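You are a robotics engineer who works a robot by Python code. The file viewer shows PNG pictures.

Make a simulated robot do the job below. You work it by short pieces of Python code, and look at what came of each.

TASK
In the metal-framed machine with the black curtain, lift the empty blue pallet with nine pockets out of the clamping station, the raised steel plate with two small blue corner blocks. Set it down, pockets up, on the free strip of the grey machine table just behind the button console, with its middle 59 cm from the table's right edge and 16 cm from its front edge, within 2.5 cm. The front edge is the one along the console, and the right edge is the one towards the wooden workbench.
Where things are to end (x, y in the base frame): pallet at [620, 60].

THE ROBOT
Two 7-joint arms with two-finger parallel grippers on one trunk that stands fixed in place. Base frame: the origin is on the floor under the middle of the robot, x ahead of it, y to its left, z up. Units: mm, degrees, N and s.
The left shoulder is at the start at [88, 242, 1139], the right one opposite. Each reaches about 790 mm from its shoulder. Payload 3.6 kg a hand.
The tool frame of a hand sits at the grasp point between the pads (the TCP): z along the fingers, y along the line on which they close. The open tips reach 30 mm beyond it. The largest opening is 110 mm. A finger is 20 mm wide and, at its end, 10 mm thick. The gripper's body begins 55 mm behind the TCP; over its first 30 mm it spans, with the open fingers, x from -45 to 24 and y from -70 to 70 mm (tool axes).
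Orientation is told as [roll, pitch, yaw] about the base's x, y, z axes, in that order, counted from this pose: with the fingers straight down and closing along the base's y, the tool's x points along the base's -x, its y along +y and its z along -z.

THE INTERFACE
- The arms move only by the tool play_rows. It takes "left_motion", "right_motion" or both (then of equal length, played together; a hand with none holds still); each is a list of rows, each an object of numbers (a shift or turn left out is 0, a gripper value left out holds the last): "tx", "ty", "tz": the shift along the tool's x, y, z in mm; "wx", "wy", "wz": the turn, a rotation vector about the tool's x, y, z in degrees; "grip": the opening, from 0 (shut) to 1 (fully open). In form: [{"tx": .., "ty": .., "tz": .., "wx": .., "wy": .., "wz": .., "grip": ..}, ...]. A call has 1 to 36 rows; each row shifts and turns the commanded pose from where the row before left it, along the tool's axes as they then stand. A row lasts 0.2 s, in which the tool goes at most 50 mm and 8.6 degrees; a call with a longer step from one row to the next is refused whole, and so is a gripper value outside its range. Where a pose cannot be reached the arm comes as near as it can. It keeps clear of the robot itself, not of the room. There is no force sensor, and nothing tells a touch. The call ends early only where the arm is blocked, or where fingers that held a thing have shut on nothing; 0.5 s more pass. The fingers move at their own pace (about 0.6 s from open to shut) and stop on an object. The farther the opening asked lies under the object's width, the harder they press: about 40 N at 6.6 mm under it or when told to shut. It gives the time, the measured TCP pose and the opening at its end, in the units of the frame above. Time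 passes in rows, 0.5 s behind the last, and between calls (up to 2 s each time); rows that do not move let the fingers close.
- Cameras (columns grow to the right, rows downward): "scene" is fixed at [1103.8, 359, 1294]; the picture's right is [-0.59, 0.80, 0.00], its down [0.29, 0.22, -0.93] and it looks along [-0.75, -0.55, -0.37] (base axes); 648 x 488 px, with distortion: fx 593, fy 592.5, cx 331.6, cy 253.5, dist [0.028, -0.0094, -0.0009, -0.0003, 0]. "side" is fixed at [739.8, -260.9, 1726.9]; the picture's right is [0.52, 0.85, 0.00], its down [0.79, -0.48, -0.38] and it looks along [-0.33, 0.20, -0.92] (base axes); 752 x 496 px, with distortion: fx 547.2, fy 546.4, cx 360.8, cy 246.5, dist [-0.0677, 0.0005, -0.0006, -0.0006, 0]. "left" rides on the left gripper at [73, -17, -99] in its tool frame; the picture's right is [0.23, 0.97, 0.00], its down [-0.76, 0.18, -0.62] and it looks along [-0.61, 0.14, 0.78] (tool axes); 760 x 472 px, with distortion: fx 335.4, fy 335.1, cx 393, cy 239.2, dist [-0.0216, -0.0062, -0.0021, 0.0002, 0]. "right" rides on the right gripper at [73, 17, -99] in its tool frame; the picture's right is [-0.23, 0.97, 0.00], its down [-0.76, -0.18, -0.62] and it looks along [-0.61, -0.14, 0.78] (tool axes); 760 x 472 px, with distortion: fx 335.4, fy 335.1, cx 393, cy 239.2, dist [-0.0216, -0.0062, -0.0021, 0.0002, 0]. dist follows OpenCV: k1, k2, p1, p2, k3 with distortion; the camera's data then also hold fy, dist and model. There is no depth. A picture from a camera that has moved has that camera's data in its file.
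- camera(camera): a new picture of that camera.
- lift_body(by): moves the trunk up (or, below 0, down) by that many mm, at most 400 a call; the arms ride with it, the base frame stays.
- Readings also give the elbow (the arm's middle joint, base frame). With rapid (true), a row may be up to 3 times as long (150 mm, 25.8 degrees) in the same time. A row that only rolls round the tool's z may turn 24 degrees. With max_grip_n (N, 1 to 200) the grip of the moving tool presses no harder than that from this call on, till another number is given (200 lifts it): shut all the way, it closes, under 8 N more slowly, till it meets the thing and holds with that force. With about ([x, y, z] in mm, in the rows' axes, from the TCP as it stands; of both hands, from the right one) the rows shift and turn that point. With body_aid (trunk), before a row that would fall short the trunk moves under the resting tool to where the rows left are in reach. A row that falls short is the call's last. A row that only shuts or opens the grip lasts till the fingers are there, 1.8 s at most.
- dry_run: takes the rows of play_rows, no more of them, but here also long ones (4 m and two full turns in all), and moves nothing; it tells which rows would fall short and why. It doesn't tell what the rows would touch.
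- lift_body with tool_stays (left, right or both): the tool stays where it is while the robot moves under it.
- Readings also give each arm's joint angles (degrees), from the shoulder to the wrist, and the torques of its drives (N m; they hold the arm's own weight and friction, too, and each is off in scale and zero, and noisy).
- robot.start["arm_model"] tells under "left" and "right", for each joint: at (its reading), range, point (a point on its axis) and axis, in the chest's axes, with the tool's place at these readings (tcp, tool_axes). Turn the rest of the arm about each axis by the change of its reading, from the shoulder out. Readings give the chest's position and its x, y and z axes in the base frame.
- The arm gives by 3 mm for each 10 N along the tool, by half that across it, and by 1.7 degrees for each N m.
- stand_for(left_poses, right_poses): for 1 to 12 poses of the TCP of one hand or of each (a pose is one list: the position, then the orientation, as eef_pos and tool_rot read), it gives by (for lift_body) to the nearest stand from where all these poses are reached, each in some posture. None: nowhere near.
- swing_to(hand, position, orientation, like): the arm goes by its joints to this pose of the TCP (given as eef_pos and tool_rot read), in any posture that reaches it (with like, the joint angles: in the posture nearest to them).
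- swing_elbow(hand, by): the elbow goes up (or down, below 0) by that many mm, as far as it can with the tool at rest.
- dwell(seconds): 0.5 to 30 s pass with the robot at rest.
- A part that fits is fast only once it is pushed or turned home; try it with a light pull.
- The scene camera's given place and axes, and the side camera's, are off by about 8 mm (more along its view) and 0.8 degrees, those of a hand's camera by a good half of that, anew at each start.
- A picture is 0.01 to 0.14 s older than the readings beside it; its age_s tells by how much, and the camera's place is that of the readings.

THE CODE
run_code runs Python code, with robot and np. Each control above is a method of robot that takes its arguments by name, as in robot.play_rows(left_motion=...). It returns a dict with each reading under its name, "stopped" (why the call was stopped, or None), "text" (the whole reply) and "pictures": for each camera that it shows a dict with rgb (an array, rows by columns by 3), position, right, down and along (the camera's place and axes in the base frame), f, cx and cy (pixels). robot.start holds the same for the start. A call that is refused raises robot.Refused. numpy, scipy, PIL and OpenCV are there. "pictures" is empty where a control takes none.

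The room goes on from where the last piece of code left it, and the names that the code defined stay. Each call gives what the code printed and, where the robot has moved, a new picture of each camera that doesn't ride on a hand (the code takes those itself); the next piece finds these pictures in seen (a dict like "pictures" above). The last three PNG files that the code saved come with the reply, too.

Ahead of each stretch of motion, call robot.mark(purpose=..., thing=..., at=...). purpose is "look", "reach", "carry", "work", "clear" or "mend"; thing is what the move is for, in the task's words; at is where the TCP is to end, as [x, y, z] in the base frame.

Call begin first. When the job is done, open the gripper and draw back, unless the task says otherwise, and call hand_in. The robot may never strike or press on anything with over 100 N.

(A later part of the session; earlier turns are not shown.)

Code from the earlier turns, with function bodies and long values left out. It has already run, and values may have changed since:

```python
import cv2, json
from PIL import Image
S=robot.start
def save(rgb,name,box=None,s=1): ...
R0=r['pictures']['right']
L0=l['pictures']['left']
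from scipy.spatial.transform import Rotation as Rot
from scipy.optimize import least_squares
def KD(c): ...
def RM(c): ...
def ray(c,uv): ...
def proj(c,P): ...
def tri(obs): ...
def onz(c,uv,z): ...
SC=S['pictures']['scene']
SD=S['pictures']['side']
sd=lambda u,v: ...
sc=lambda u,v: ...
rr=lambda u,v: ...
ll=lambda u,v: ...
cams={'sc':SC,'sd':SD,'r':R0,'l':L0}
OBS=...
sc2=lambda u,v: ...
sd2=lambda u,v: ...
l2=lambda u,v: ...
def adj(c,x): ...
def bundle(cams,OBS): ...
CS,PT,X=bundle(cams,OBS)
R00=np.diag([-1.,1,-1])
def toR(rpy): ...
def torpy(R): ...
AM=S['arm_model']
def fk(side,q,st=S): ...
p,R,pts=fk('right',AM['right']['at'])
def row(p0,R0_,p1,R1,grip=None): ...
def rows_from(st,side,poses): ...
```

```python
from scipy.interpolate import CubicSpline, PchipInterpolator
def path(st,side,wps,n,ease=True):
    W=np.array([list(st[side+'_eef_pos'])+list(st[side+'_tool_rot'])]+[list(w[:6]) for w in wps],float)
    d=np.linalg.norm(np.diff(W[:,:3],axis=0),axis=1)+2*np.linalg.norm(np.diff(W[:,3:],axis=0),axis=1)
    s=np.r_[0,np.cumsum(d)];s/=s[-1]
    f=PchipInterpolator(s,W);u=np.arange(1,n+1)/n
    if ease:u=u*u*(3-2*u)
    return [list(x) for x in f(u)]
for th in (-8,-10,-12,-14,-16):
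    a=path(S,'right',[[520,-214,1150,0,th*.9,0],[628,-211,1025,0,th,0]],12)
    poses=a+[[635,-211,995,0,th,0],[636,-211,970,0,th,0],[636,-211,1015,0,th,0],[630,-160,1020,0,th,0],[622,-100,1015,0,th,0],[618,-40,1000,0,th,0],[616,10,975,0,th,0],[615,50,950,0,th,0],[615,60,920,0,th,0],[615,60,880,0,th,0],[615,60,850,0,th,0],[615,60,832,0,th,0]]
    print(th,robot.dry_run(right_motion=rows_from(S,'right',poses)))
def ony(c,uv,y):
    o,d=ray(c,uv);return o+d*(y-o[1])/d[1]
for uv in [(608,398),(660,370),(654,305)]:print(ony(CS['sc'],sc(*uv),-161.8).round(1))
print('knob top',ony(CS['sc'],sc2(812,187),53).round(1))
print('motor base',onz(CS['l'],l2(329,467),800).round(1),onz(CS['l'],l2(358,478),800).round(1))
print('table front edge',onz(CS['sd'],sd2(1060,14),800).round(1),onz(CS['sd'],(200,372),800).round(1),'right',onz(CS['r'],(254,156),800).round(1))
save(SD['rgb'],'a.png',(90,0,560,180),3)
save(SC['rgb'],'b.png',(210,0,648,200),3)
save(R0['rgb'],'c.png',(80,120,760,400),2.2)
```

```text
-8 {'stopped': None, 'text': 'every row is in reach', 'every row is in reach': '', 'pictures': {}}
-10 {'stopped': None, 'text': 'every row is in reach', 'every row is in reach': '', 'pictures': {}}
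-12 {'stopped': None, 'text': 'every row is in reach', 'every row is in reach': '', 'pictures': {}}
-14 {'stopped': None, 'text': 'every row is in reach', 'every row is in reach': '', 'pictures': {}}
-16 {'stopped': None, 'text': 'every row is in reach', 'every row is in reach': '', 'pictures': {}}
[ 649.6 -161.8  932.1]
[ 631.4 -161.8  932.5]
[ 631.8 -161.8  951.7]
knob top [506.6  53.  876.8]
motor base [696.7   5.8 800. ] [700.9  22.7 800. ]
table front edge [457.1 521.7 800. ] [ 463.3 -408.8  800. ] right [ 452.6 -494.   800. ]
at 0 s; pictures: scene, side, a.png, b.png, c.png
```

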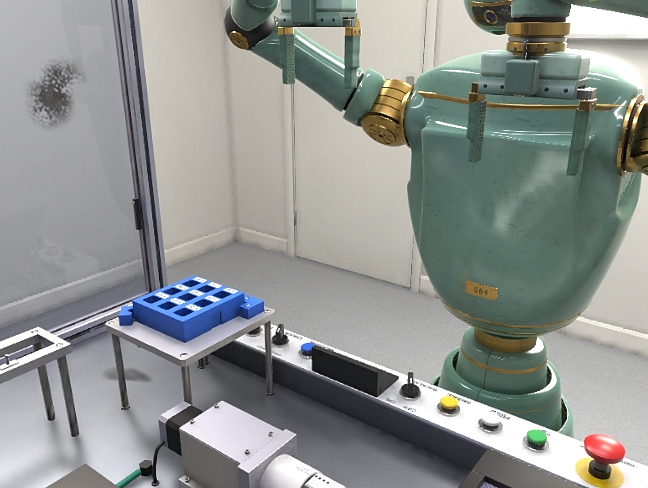

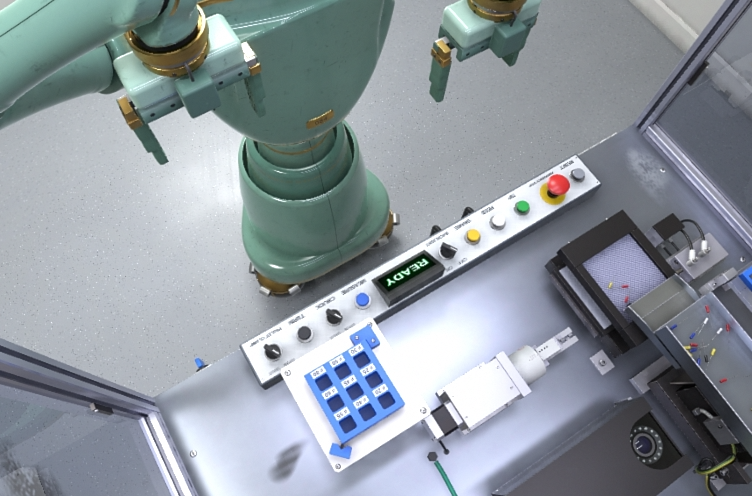

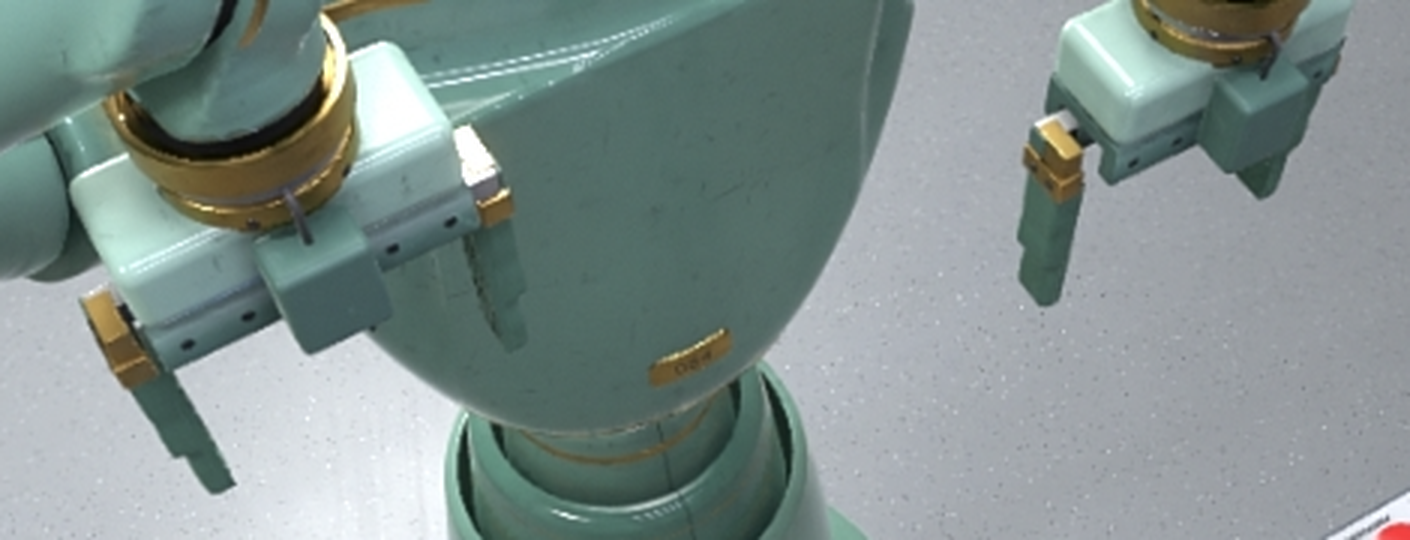

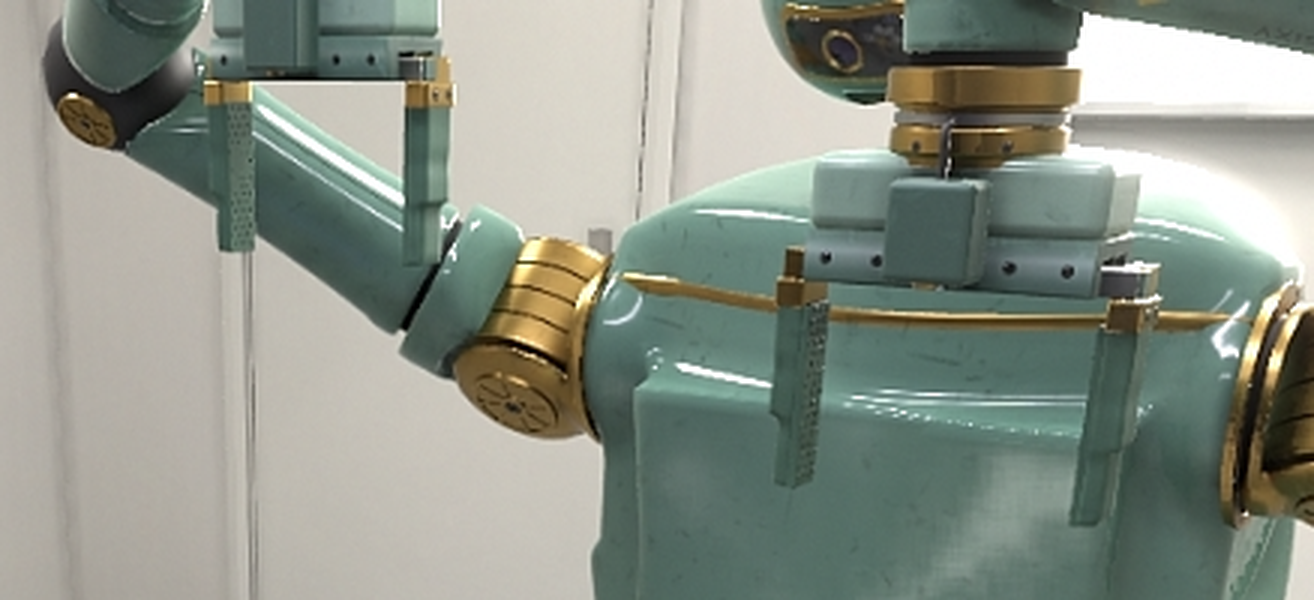

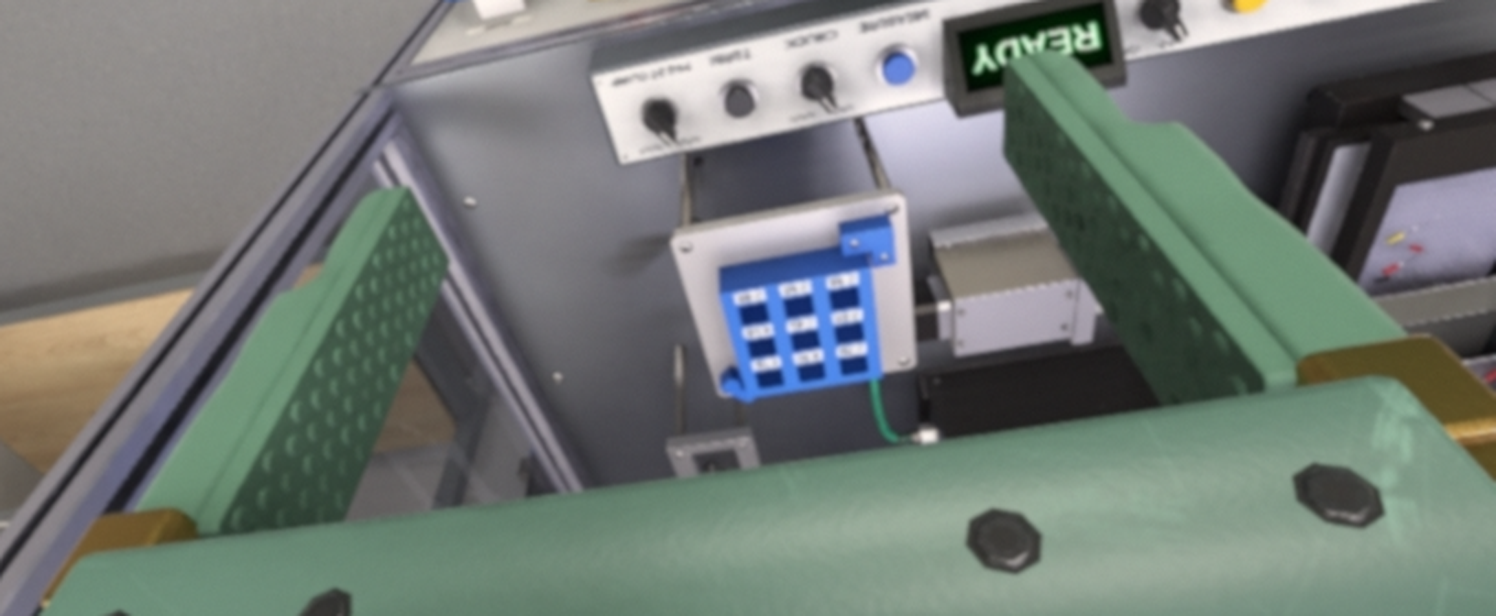

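```python
TH=-14
robot.mark(purpose="reach",thing="empty blue pallet with nine pockets",at=[636,-211,970])
a=path(S,'right',[[520,-214,1150,0,TH*.9,0],[633,-211.4,1012,0,TH,0]],14)
rw=rows_from(S,'right',a)
print([round(np.linalg.norm([r['tx'],r['ty'],r['tz']])) for r in rw])
d=robot.dry_run(right_motion=rw)['text'];print(d)
assert d=='every row is in reach'
st=robot.play_rows(right_motion=rw);print(st['text'])
R1=robot.camera(camera='right')['pictures']['right']
save(R1['rgb'],'a.png',None,2)
```

```text
[5, 15, 23, 29, 34, 37, 38, 38, 38, 37, 33, 27, 18, 6]
every row is in reach
clock: 3.5
left_eef_pos: [393.1, 124.4, 1167.8]
left_tool_rot: [0.0, 0.2, 0.0]
left_opening: 110.0
left_joint angles: [131.7, 34.5, -83.8, 110.0, -103.2, 128.2, -145.3]
left_joint torques: [11.67, -0.44, 6.03, -2.8, 0.0, -0.09, 0.06]
left_elbow: [321.4, 396.2, 1279.9]
right_eef_pos: [633.8, -210.8, 1012.5]
right_tool_rot: [0.3, -14.0, -0.1]
right_opening: 110.1
right_joint angles: [110.2, 33.7, -94.0, 77.9, -122.8, 99.3, -166.0]
right_joint torques: [17.74, -0.54, 7.31, -0.93, -0.22, -0.26, 0.01]
right_elbow: [361.1, -391.3, 1179.8]
right joints allow a turn about the tool's z of: [360.0, -10.0]
trunk travel left (down, up): [-256.0, 507.0]
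chest position: [69.7, -0.0, 1140.6]
chest axes: [[0.9814, 0.0, -0.1917], [0.0, 1.0, 0.0001], [0.1917, -0.0001, 0.9814]]
at 3 s; pictures: scene, side, a.png
```

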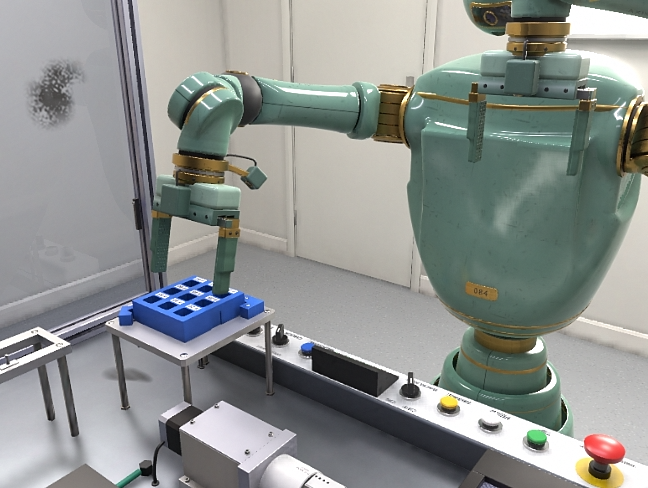

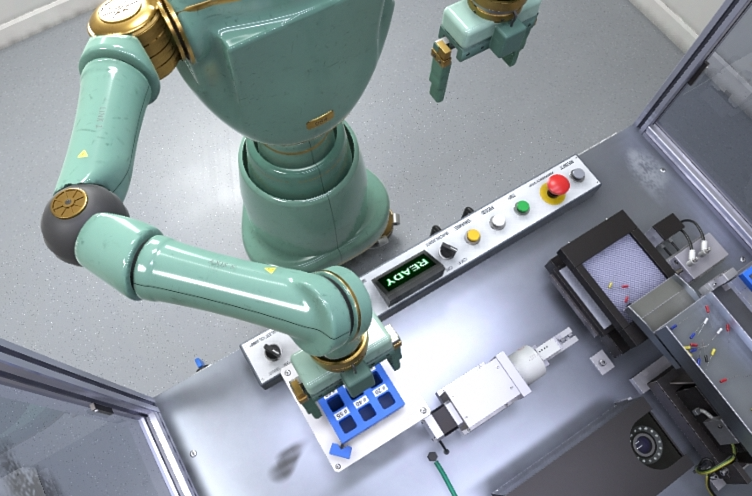

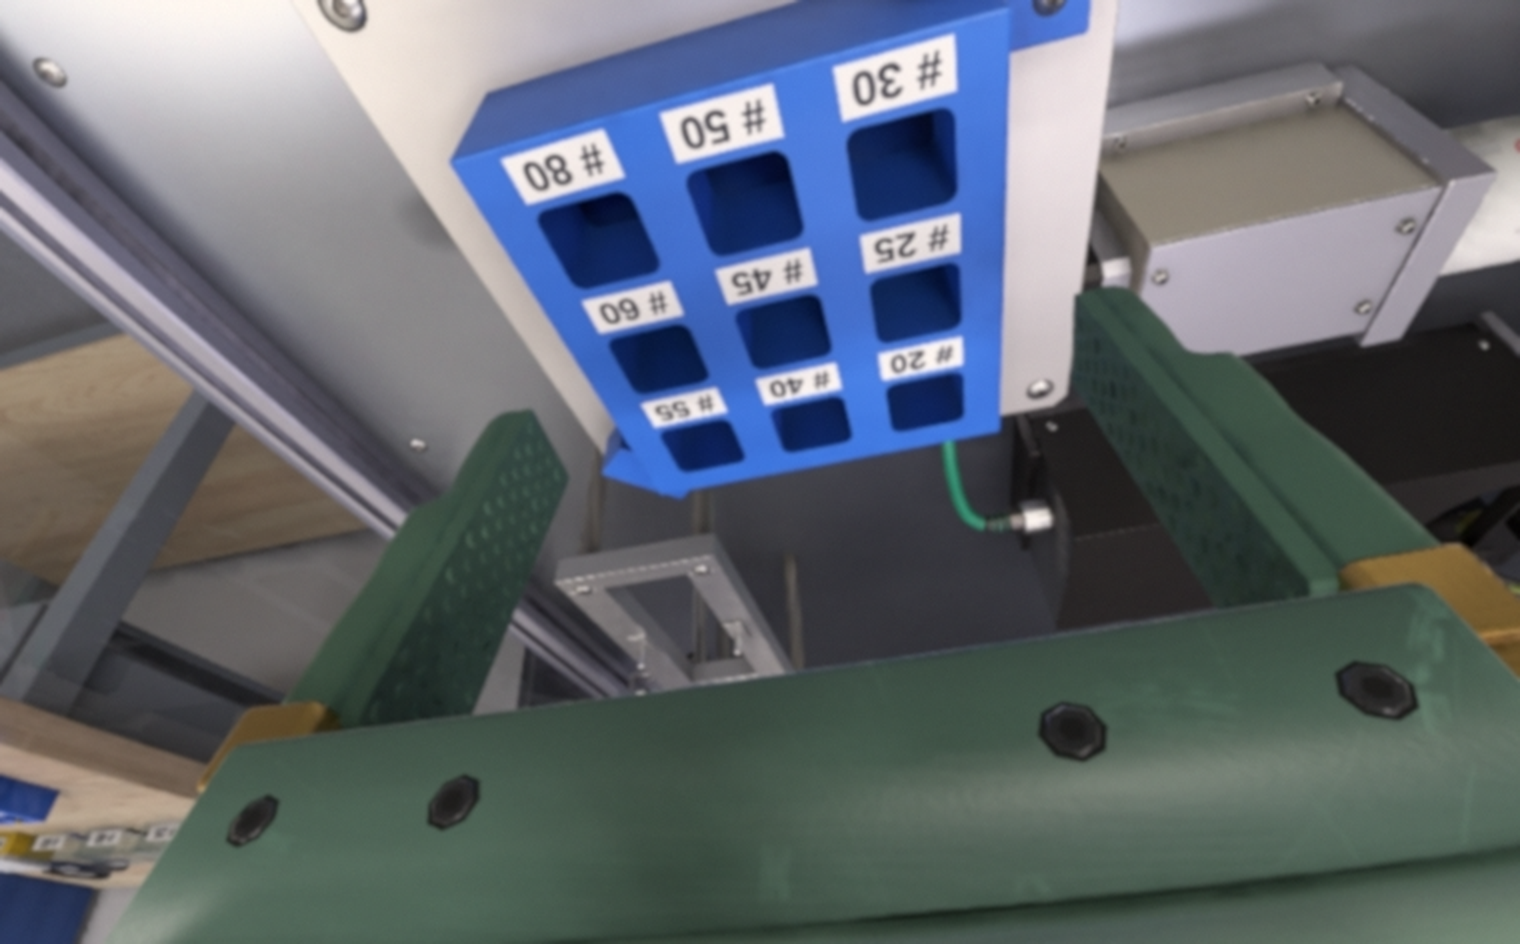

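```python
h=lambda u,v:(u/2-.5,v/2-.5)
for k,uv in {'A':(452,162),'B':(1009,7),'C':(1000,431),'Abot':(488,93),'sFR':(343,8),'sBL':(1040,388),'mscrew1':(1406,226),'mscrew2':(1363,307),'mcorner':(1495,171)}.items(): OBS[k]['r1']=h(*uv)
OBS['ts1']={'r1':h(50,71),'r':(80+470/2.2-.5,120+202/2.2-.5),'sd':(193,453.5)}
OBS['ts2']={'r1':h(418,444),'r':(80+558/2.2-.5,120+377/2.2-.5),'l':ll(994,294)}
cams['r1']=R1
tool={'r':(np.array(S['right_eef_pos']),toR(S['right_tool_rot'])),'r1':(np.array(st['right_eef_pos']),toR(st['right_tool_rot'])),'l':(np.array(S['left_eef_pos']),toR(S['left_tool_rot']))}
FIX=[('r1',[10,-55,30],h(531,410)),('r1',[-10,-55,30],h(568,477)),('r1',[10,55,30],h(1076,295)),('r1',[-10,55,30],h(1074,378)),
     ('l',[10,55,30],l2(1050,381)),('l',[-10,55,30],l2(994,480)),('l',[10,-55,30],l2(279,215)),('l',[-10,-55,30],l2(279,340))]
def bundle2():
    pn=list(OBS);P0=np.array([tri([(cams[c],np.array(uv)) for c,uv in OBS[k].items()])[0] for k in pn])
    def mk(x):
        cs={'sc':adj(cams['sc'],x[:6]),'sd':adj(cams['sd'],x[6:12]),'l':adj(cams['l'],x[12:18])}
        for j,c in enumerate(('r','r1')):
            R=tool[c][1];cs[c]=adj(cams[c],np.r_[R@x[18:21],R@x[21:24]]+(x[24:30] if j==0 else 0))
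        return cs
    sig=np.array(([5]*3+[.5]*3)*2+([2.7]*3+[.28]*3)*2+[.6]*3+[.15]*3)
    def f(x):
        cs=mk(x);P=x[30:].reshape(-1,3);r=list(x[:30]/sig)
        for k,p in zip(pn,P):
            for c,uv in OBS[k].items(): r+=list((proj(cs[c],p)[0]-uv)/.5)
        for c,pt,uv in FIX: r+=list((proj(cs[c],tool[c][0]+tool[c][1]@np.array(pt))[0]-uv)/1.5)
        return np.array(r)
    s=least_squares(f,np.r_[np.zeros(30),P0.ravel()],loss='soft_l1',f_scale=2)
    return mk(s.x),dict(zip(pn,s.x[30:].reshape(-1,3))),s.x[:30].reshape(-1,6)
CS,PT,X=bundle2();print(X.round(2))
for k,p in PT.items(): print(k,p.round(1).tolist(),max(np.abs(proj(CS[c],p)[0]-uv).max() for c,uv in OBS[k].items()).round(1))
for c,pt,uv in FIX: print(c,pt,(proj(CS[c],tool[c][0]+tool[c][1]@np.array(pt))[0]-uv).round(1))
print('centre',np.mean([PT[k] for k in 'ABCD'],0))
from PIL import ImageDraw
def over(rgb,c,pts,name,box,s):
    im=Image.fromarray(rgb).crop(box);im=im.resize((im.width*s,im.height*s),Image.BICUBIC);d=ImageDraw.Draw(im)
    for u,v in proj(c,pts):
        u=(u+.5-box[0])*s;v=(v+.5-box[1])*s;d.ellipse([u-3,v-3,u+3,v+3],fill='red')
    im.save(name)
tips=[tool['r1'][0]+tool['r1'][1]@np.array([x,y,30]) for x in(-10,10) for y in(-55,55)]
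over(seen['scene']['rgb'],CS['sc'],tips+[PT[k] for k in 'ABCD'],'a.png',(110,150,290,350),6)
```

```text
[[-0.95  4.75  1.23 -0.22  0.32 -0.03]
 [-2.29 -1.53 -4.86  0.37  0.12  0.48]
 [ 0.97 -3.39 -0.11 -0.1  -0.43 -0.26]
 [-2.76 -2.78 11.13  0.13  0.08  0.1 ]
 [ 0.1   0.29  0.06  0.04 -0.04 -0.09]]
A [589.7, -261.6, 959.7] 0.7
B [589.7, -163.1, 959.1] 1.0
C [693.6, -162.8, 960.0] 1.2
D [693.3, -261.6, 960.2] 0.2
Abot [589.3, -261.1, 931.6] 0.3
sFR [568.9, -279.8, 929.7] 0.3
sFL [568.6, -141.8, 929.8] 0.6
sBL [713.2, -142.1, 929.8] 0.5
sBR [715.9, -282.2, 930.7] 0.4
b1 [578.6, -170.0, 945.4] 0.2
b2 [594.3, -151.9, 945.8] 0.3
blue [509.4, -117.8, 854.1] 0.3
conBR [544.3, -325.5, 843.0] 0.3
conFR [471.5, -325.5, 842.2] 0.3
yellow [509.1, 107.3, 854.7] 0.8
green [509.2, 218.4, 854.0] 0.5
dispBL [541.1, 21.2, 879.8] 0.5
dispBR [541.7, -86.1, 879.6] 0.4
dispFL [486.0, 22.1, 844.6] 0.1
conFL [471.8, 380.6, 843.1] 0.1
tscrew [575.5, 545.0, 798.6] 0.3
mscrew1 [718.0, -1.9, 883.9] 0.6
mscrew2 [753.9, -2.2, 884.3] 0.3
mcorner [702.1, 20.2, 883.9] 0.3
feedFR [614.6, 198.4, 897.7] 0.4
feedFL [615.3, 337.4, 898.4] 0.6
ypart [708.3, 231.1, 894.7] 0.1
sq [804.4, 180.8, 805.4] 0.0
jaw [726.0, 145.9, 857.3] 0.3
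ts1 [577.0, -475.6, 795.1] 0.3
ts2 [801.4, -475.1, 796.4] 0.3
r1 [10, -55, 30] [-0.6 -1.7]
r1 [-10, -55, 30] [1.2 1.3]
r1 [10, 55, 30] [-0.3 -1.9]
r1 [-10, 55, 30] [-0.7  2.5]
l [10, 55, 30] [-0.1 -1.6]
l [-10, 55, 30] [-1.2  0.7]
l [10, -55, 30] [ 0.6 -0.3]
l [-10, -55, 30] [0.4 1.5]
centre [ 641.56093183 -212.29169017  959.74462462]
at 3 s; pictures: a.png
```

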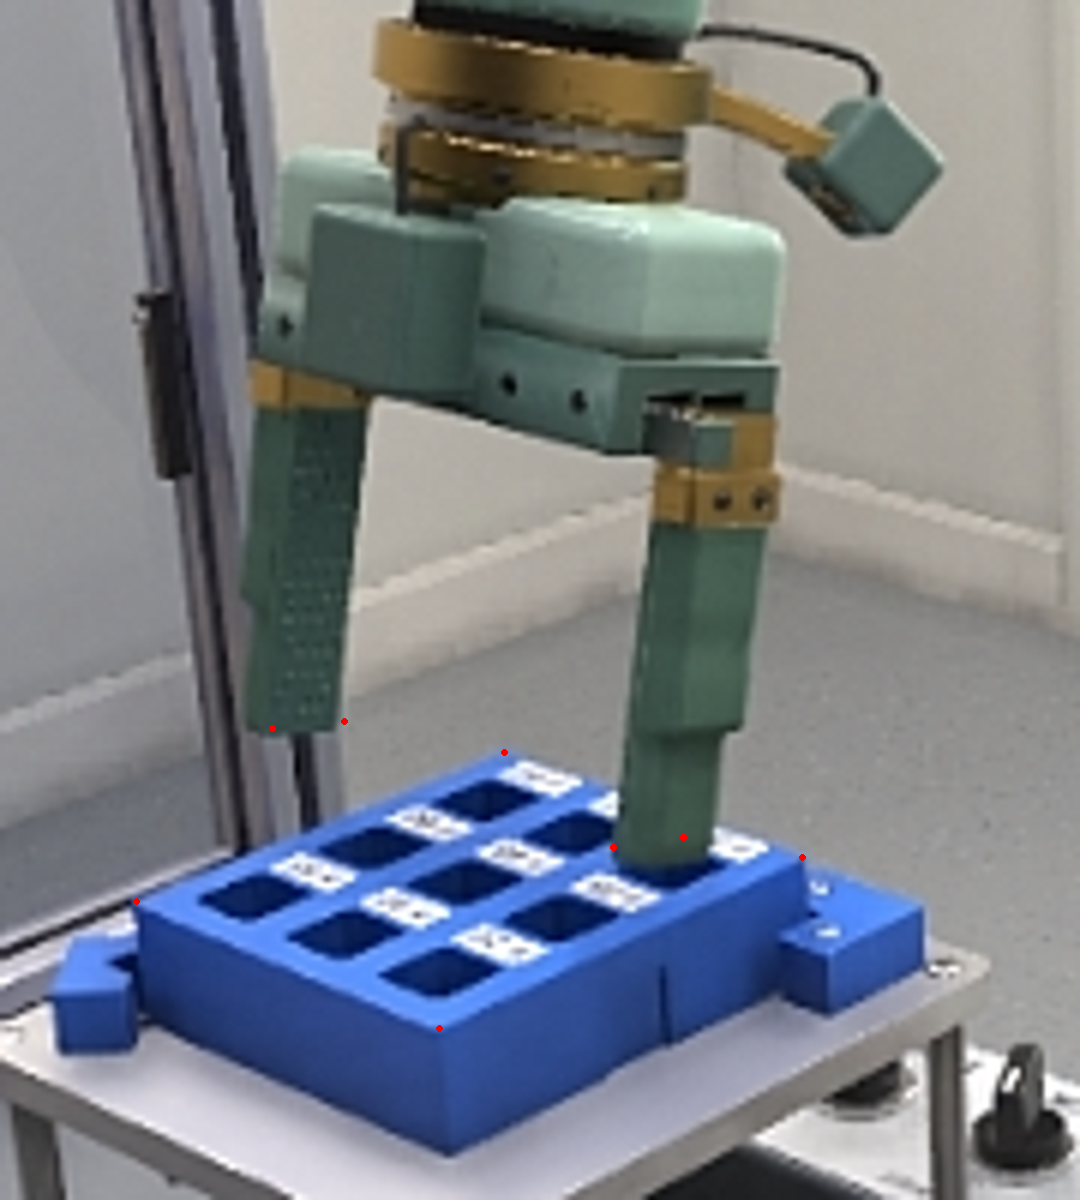

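```python
robot.mark(purpose="reach",thing="empty blue pallet with nine pockets",at=[636.5,-212,968])
a=path(st,'right',[[635.5,-212,997,0,TH,0],[636.5,-212,968.5,0,TH,0]],6)
rw=rows_from(st,'right',a)+[{}]+[{'grip':0}]
st=robot.play_rows(right_motion=rw,max_grip_n=30);print(st['text'])
G=st
R2=robot.camera(camera='right')['pictures']['right']
save(R2['rgb'],'a.png',None,2)
save(robot.camera(camera='scene')['pictures']['scene']['rgb'],'b.png',(100,200,290,370),6)
```

```text
clock: 6.7
left_eef_pos: [393.3, 124.3, 1167.6]
left_tool_rot: [0.0, 0.2, 0.0]
left_opening: 110.0
left_joint angles: [131.7, 34.5, -83.8, 110.0, -103.3, 128.2, -145.3]
left_joint torques: [11.61, 0.05, 6.05, -2.88, 0.04, -0.09, 0.06]
left_elbow: [321.4, 396.2, 1279.9]
right_eef_pos: [635.9, -211.1, 967.9]
right_tool_rot: [-0.2, -14.2, 0.0]
right_opening: 100.0
right_joint angles: [105.6, 33.8, -94.6, 78.5, -124.4, 94.4, -162.8]
right_joint torques: [19.46, -1.0, 8.14, -1.27, -0.2, -0.22, -0.08]
right_elbow: [362.7, -393.1, 1159.4]
right joints allow a turn about the tool's z of: [350.0, -10.0]
trunk travel left (down, up): [-256.0, 507.0]
chest position: [69.9, -0.0, 1140.6]
chest axes: [[0.9814, 0.0, -0.1919], [0.0, 1.0, 0.0001], [0.1919, -0.0001, 0.9814]]
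at 7 s; pictures: scene, side, a.png, b.png
```

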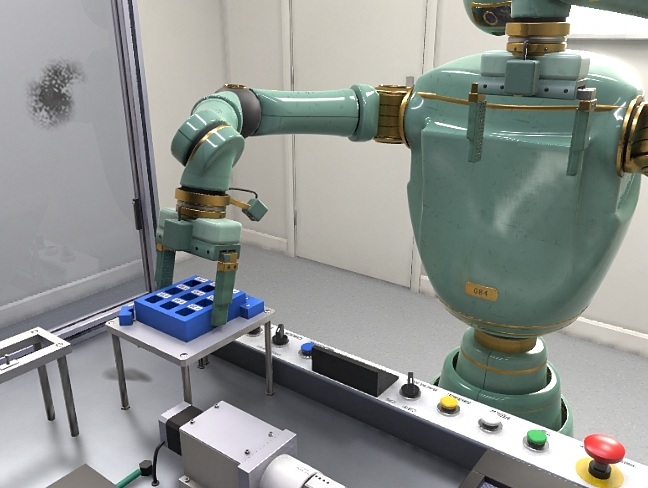

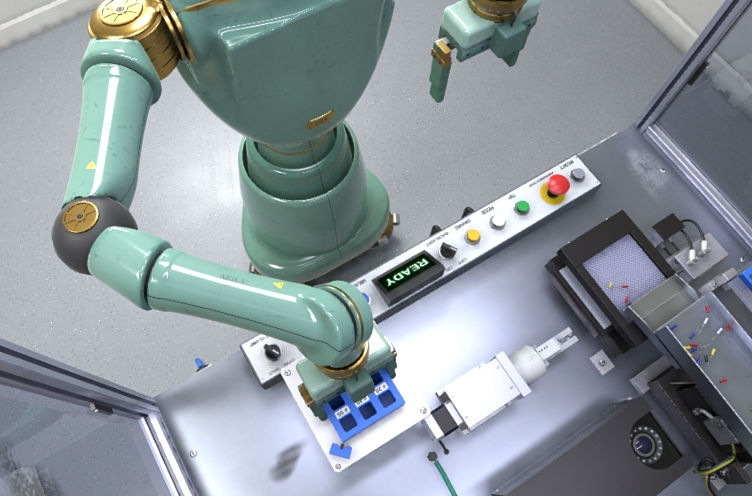

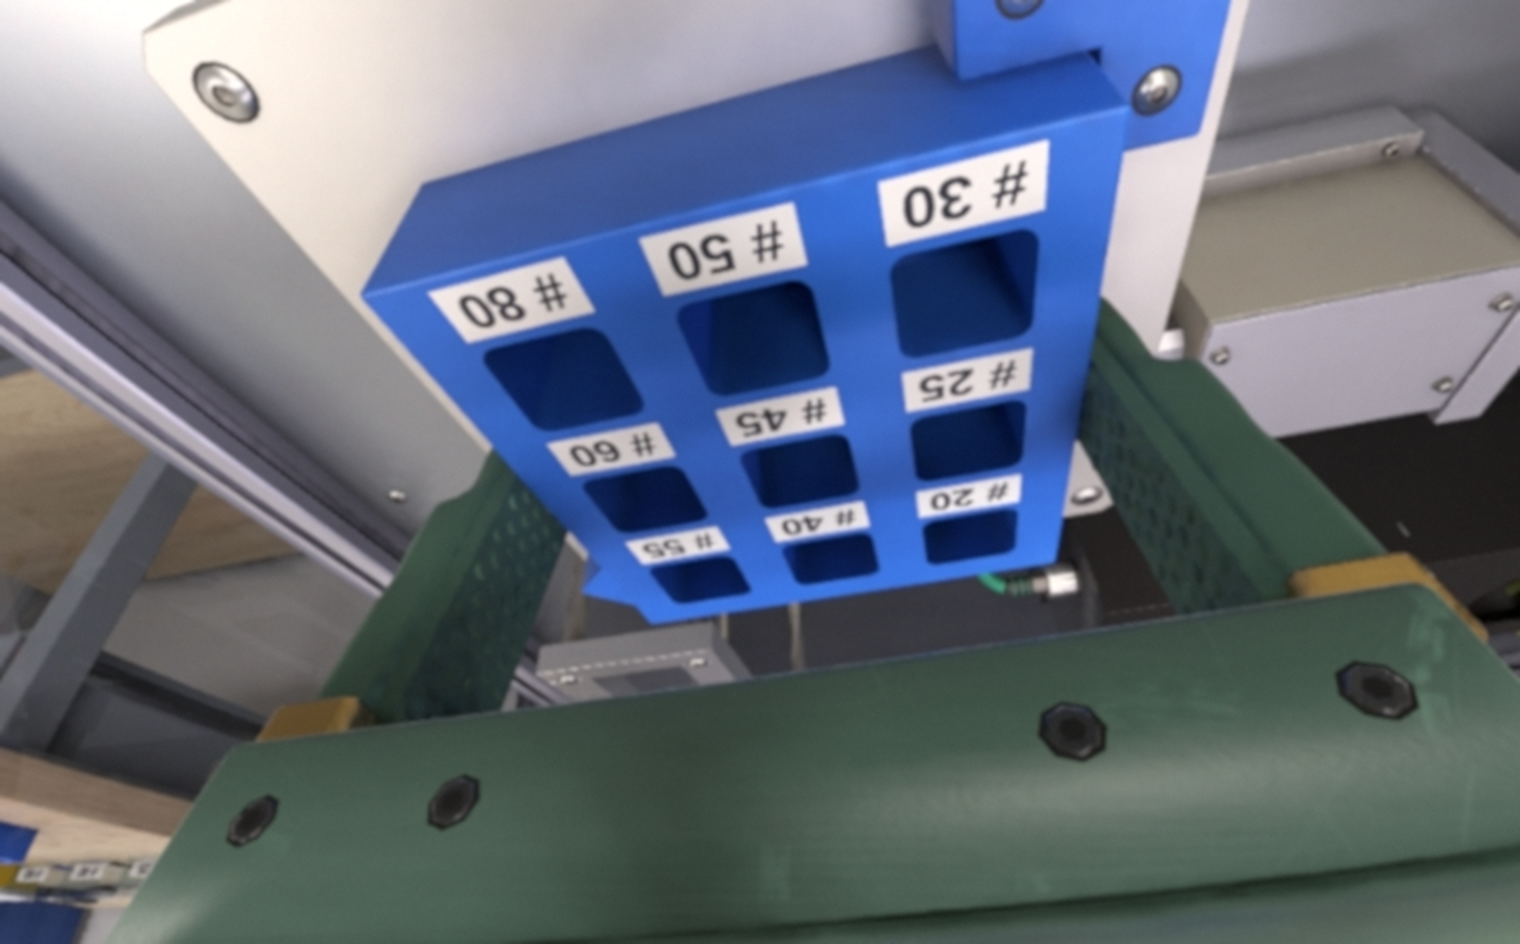

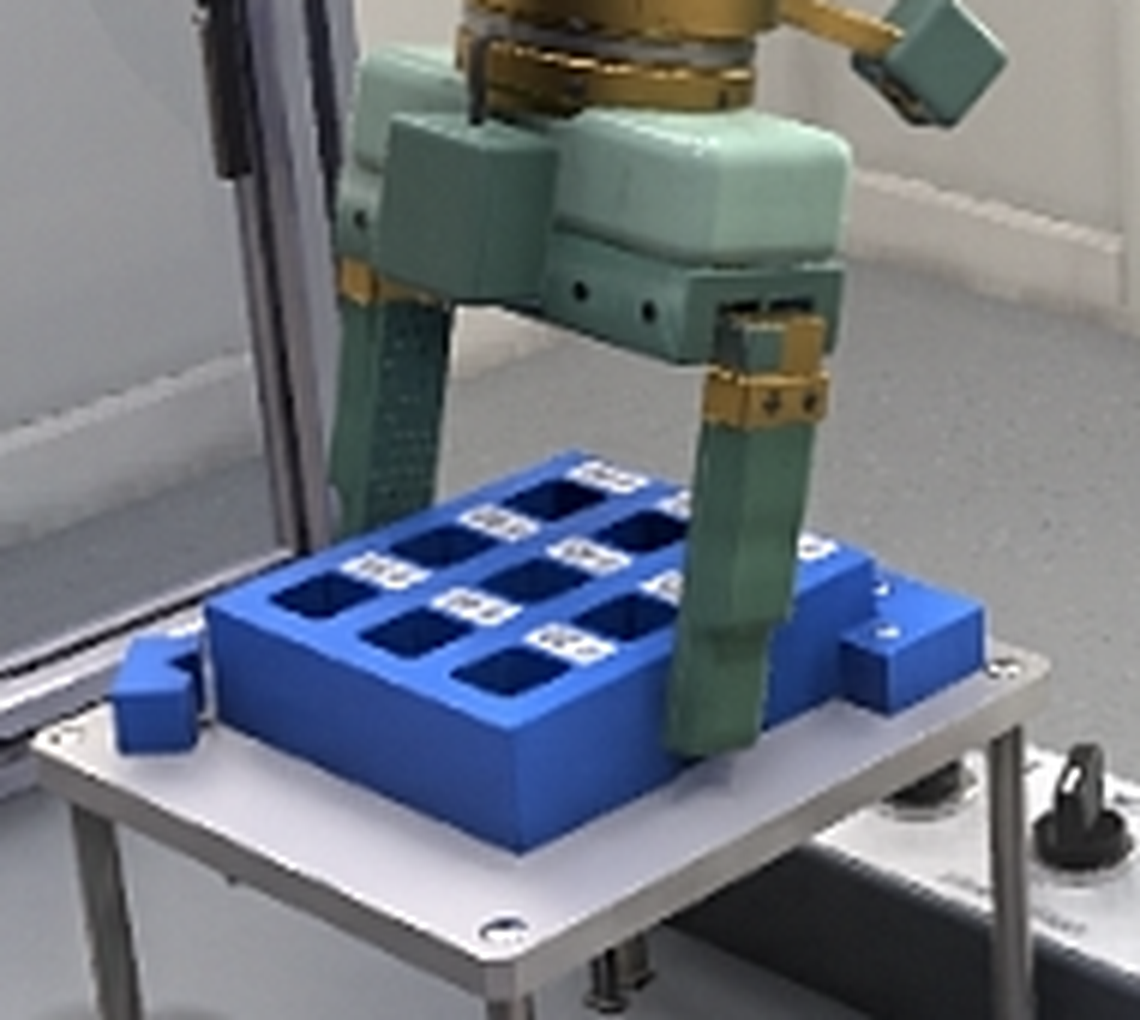

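```python
robot.mark(purpose="carry",thing="empty blue pallet with nine pockets",at=[614.5,60,836])
a=path(st,'right',[[636.3,-211.6,985,0,TH,0],[636.3,-211.6,1008,0,TH,0]],6)
st=robot.play_rows(right_motion=rows_from(st,'right',a));print(st['text'])
R3=robot.camera(camera='right')['pictures']['right']
save(R3['rgb'],'a.png',None,2)
save(robot.camera(camera='scene')['pictures']['scene']['rgb'],'b.png',(100,200,290,370),6)
CW=[[632,-170,1018,0,TH,0],[624,-80,1012,0,TH,0],[617,5,985,0,TH,0],[614.5,52,945,0,TH,0],[614.5,60,905,0,TH,0],[614.5,60,862,0,TH,0]]
a=path(st,'right',CW,18)
print(np.round(a)[:,:3])
print(robot.dry_run(right_motion=rows_from(st,'right',a+[[614.5,60,833,0,TH,0]]))['text'])
```

```text
clock: 8.2
left_eef_pos: [393.3, 124.4, 1167.6]
left_tool_rot: [0.0, 0.2, 0.0]
left_opening: 110.0
left_joint angles: [131.7, 34.5, -83.8, 110.0, -103.3, 128.2, -145.3]
left_joint torques: [11.5, -0.05, 5.94, -2.8, 0.01, -0.08, 0.05]
left_elbow: [321.4, 396.2, 1279.9]
right_eef_pos: [637.8, -210.1, 1008.6]
right_tool_rot: [-0.2, -14.2, 0.1]
right_opening: 100.0
right_joint angles: [110.4, 33.2, -94.9, 77.1, -122.5, 98.5, -166.0]
right_joint torques: [19.08, -0.75, 7.96, -1.19, -0.29, -0.25, -0.01]
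right_elbow: [360.8, -389.5, 1182.6]
right joints allow a turn about the tool's z of: [360.0, -10.0]
trunk travel left (down, up): [-256.0, 507.0]
chest position: [69.9, 0.1, 1140.6]
chest axes: [[0.9814, 0.0, -0.1919], [0.0, 1.0, 0.0], [0.1919, 0.0, 0.9814]]
[[ 637. -207. 1010.]
 [ 636. -198. 1013.]
 [ 634. -184. 1016.]
 [ 632. -166. 1018.]
 [ 629. -143. 1017.]
 [ 627. -117. 1016.]
 [ 625.  -89. 1013.]
 [ 622.  -60. 1009.]
 [ 620.  -30. 1000.]
 [ 617.   -2.  988.]
 [ 616.   25.  974.]
 [ 615.   47.  954.]
 [ 614.   56.  932.]
 [ 614.   60.  908.]
 [ 614.   60.  889.]
 [ 614.   60.  875.]
 [ 614.   60.  865.]
 [ 614.   60.  862.]]
every row is in reach
at 8 s; pictures: scene, side, a.png, b.png
```

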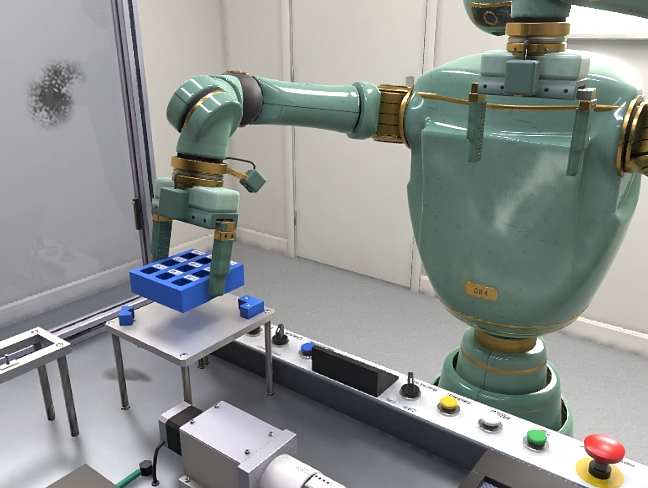

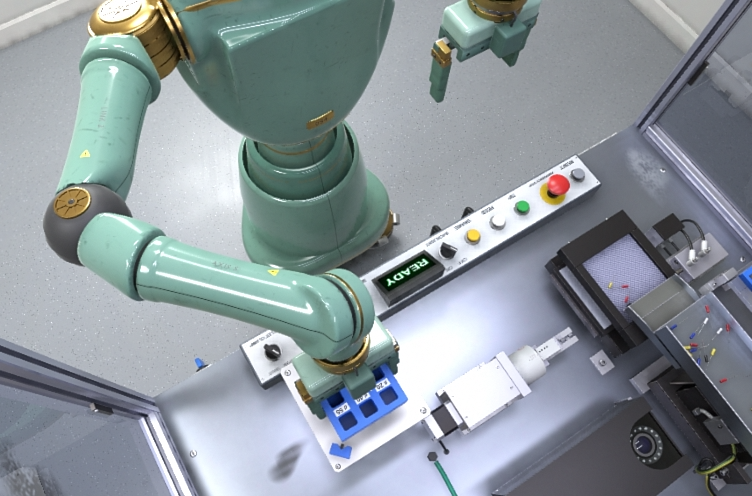

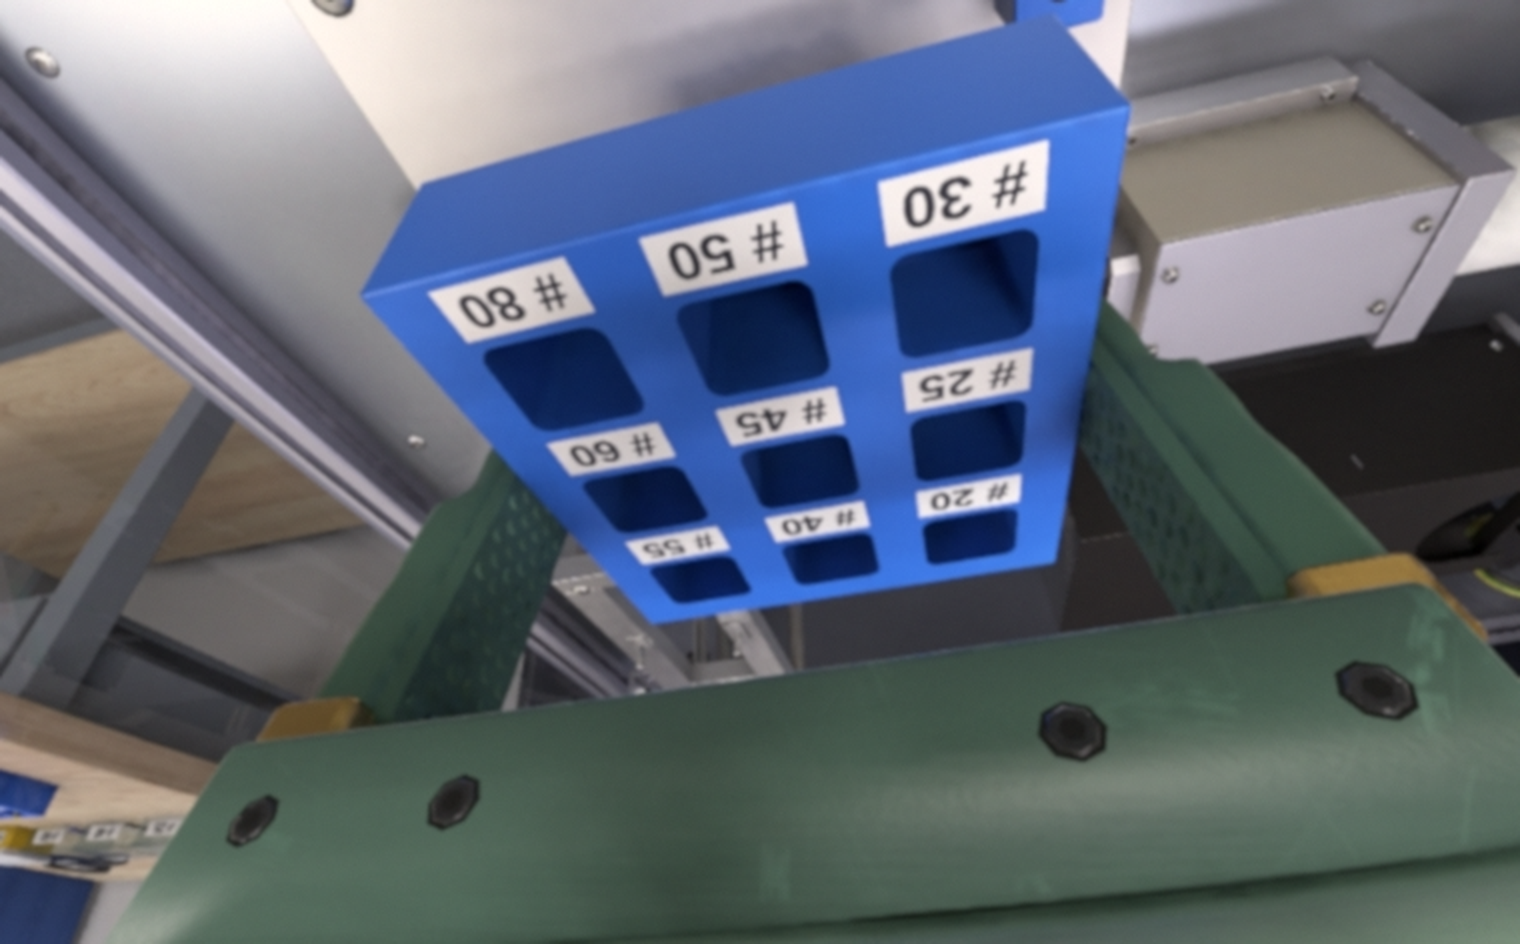

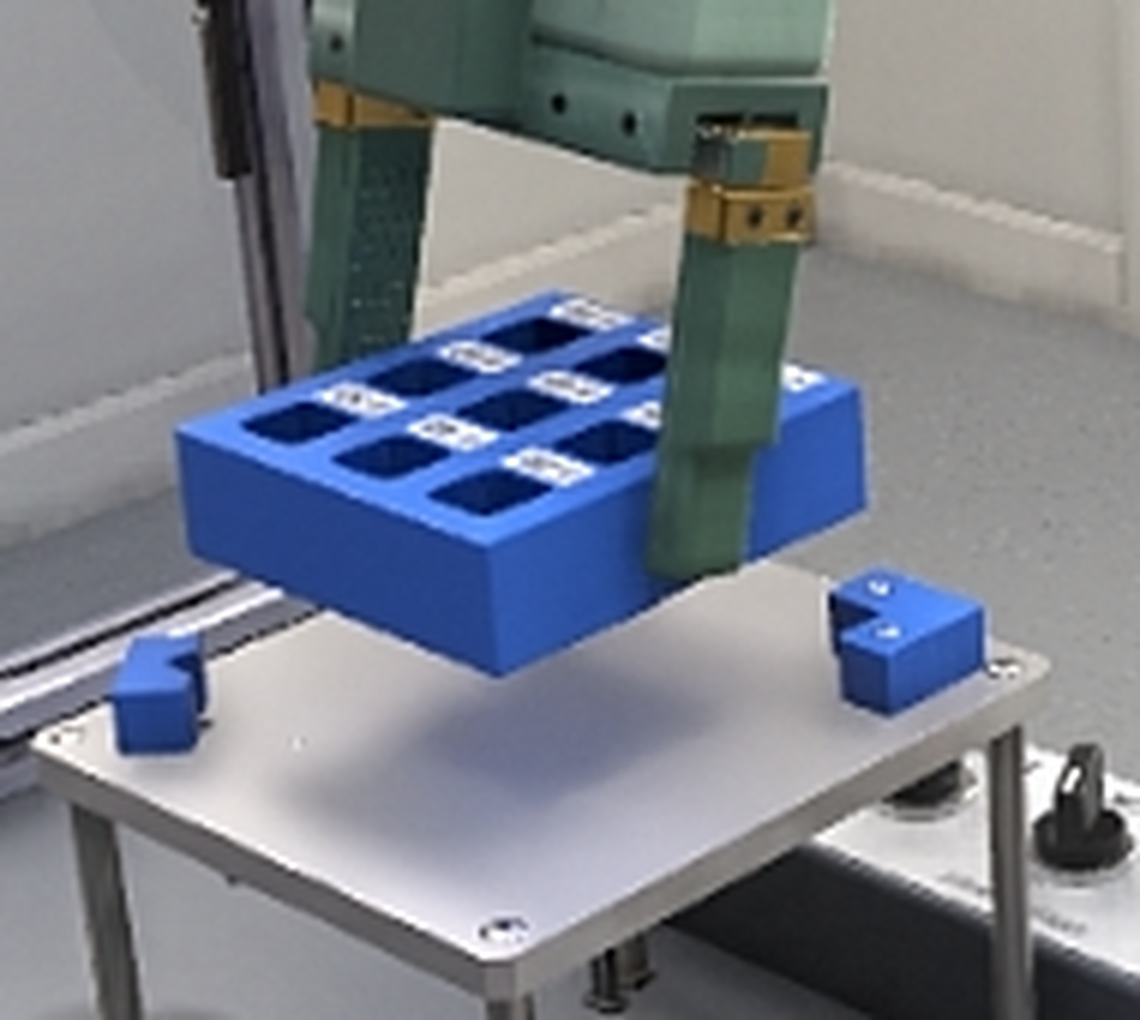

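```python
robot.mark(purpose="carry",thing="empty blue pallet with nine pockets",at=[614.5,60,836])
CW=[[632,-170,1013,0,TH,0],[624,-80,1009,0,TH,0],[617,5,985,0,TH,0],[614.5,52,945,0,TH,0],[614.5,60,905,0,TH,0],[614.5,60,858,0,TH,0]]
a=path(st,'right',CW,20)
rw=rows_from(st,'right',a)
assert robot.dry_run(right_motion=rw)['text']=='every row is in reach'
st=robot.play_rows(right_motion=rw);print(st['text'])
R4=robot.camera(camera='right')['pictures']['right']
L4=robot.camera(camera='left')['pictures']['left']
SC4=robot.camera(camera='scene')['pictures']['scene']
save(R4['rgb'],'a.png',None,2)
save(SC4['rgb'],'b.png',(250,290,490,488),5)
save(L4['rgb'],'c.png',(180,70,480,340),4)
```

```text
clock: 12.5
left_eef_pos: [393.3, 124.5, 1167.6]
left_tool_rot: [0.0, 0.2, 0.0]
left_opening: 110.0
left_joint angles: [131.5, 34.6, -83.9, 110.1, -103.3, 128.0, -145.2]
left_joint torques: [11.36, -0.13, 5.99, -2.77, 0.03, -0.08, 0.07]
left_elbow: [322.1, 395.3, 1281.6]
right_eef_pos: [611.7, 57.6, 861.0]
right_tool_rot: [0.2, -13.7, -0.1]
right_opening: 100.0
right_joint angles: [93.3, -9.0, -97.6, 47.7, -128.5, 86.6, -145.1]
right_joint torques: [19.08, -1.22, 5.87, -0.47, -0.29, -0.25, -0.06]
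right_elbow: [387.2, -164.9, 1095.7]
right joints allow a turn about the tool's z of: [330.0, -30.0]
trunk travel left (down, up): [-256.0, 507.0]
chest position: [69.9, 0.5, 1143.3]
chest axes: [[0.9817, 0.0, -0.1906], [0.0, 1.0, -0.0001], [0.1906, 0.0001, 0.9817]]
at 13 s; pictures: scene, side, a.png, b.png, c.png
```

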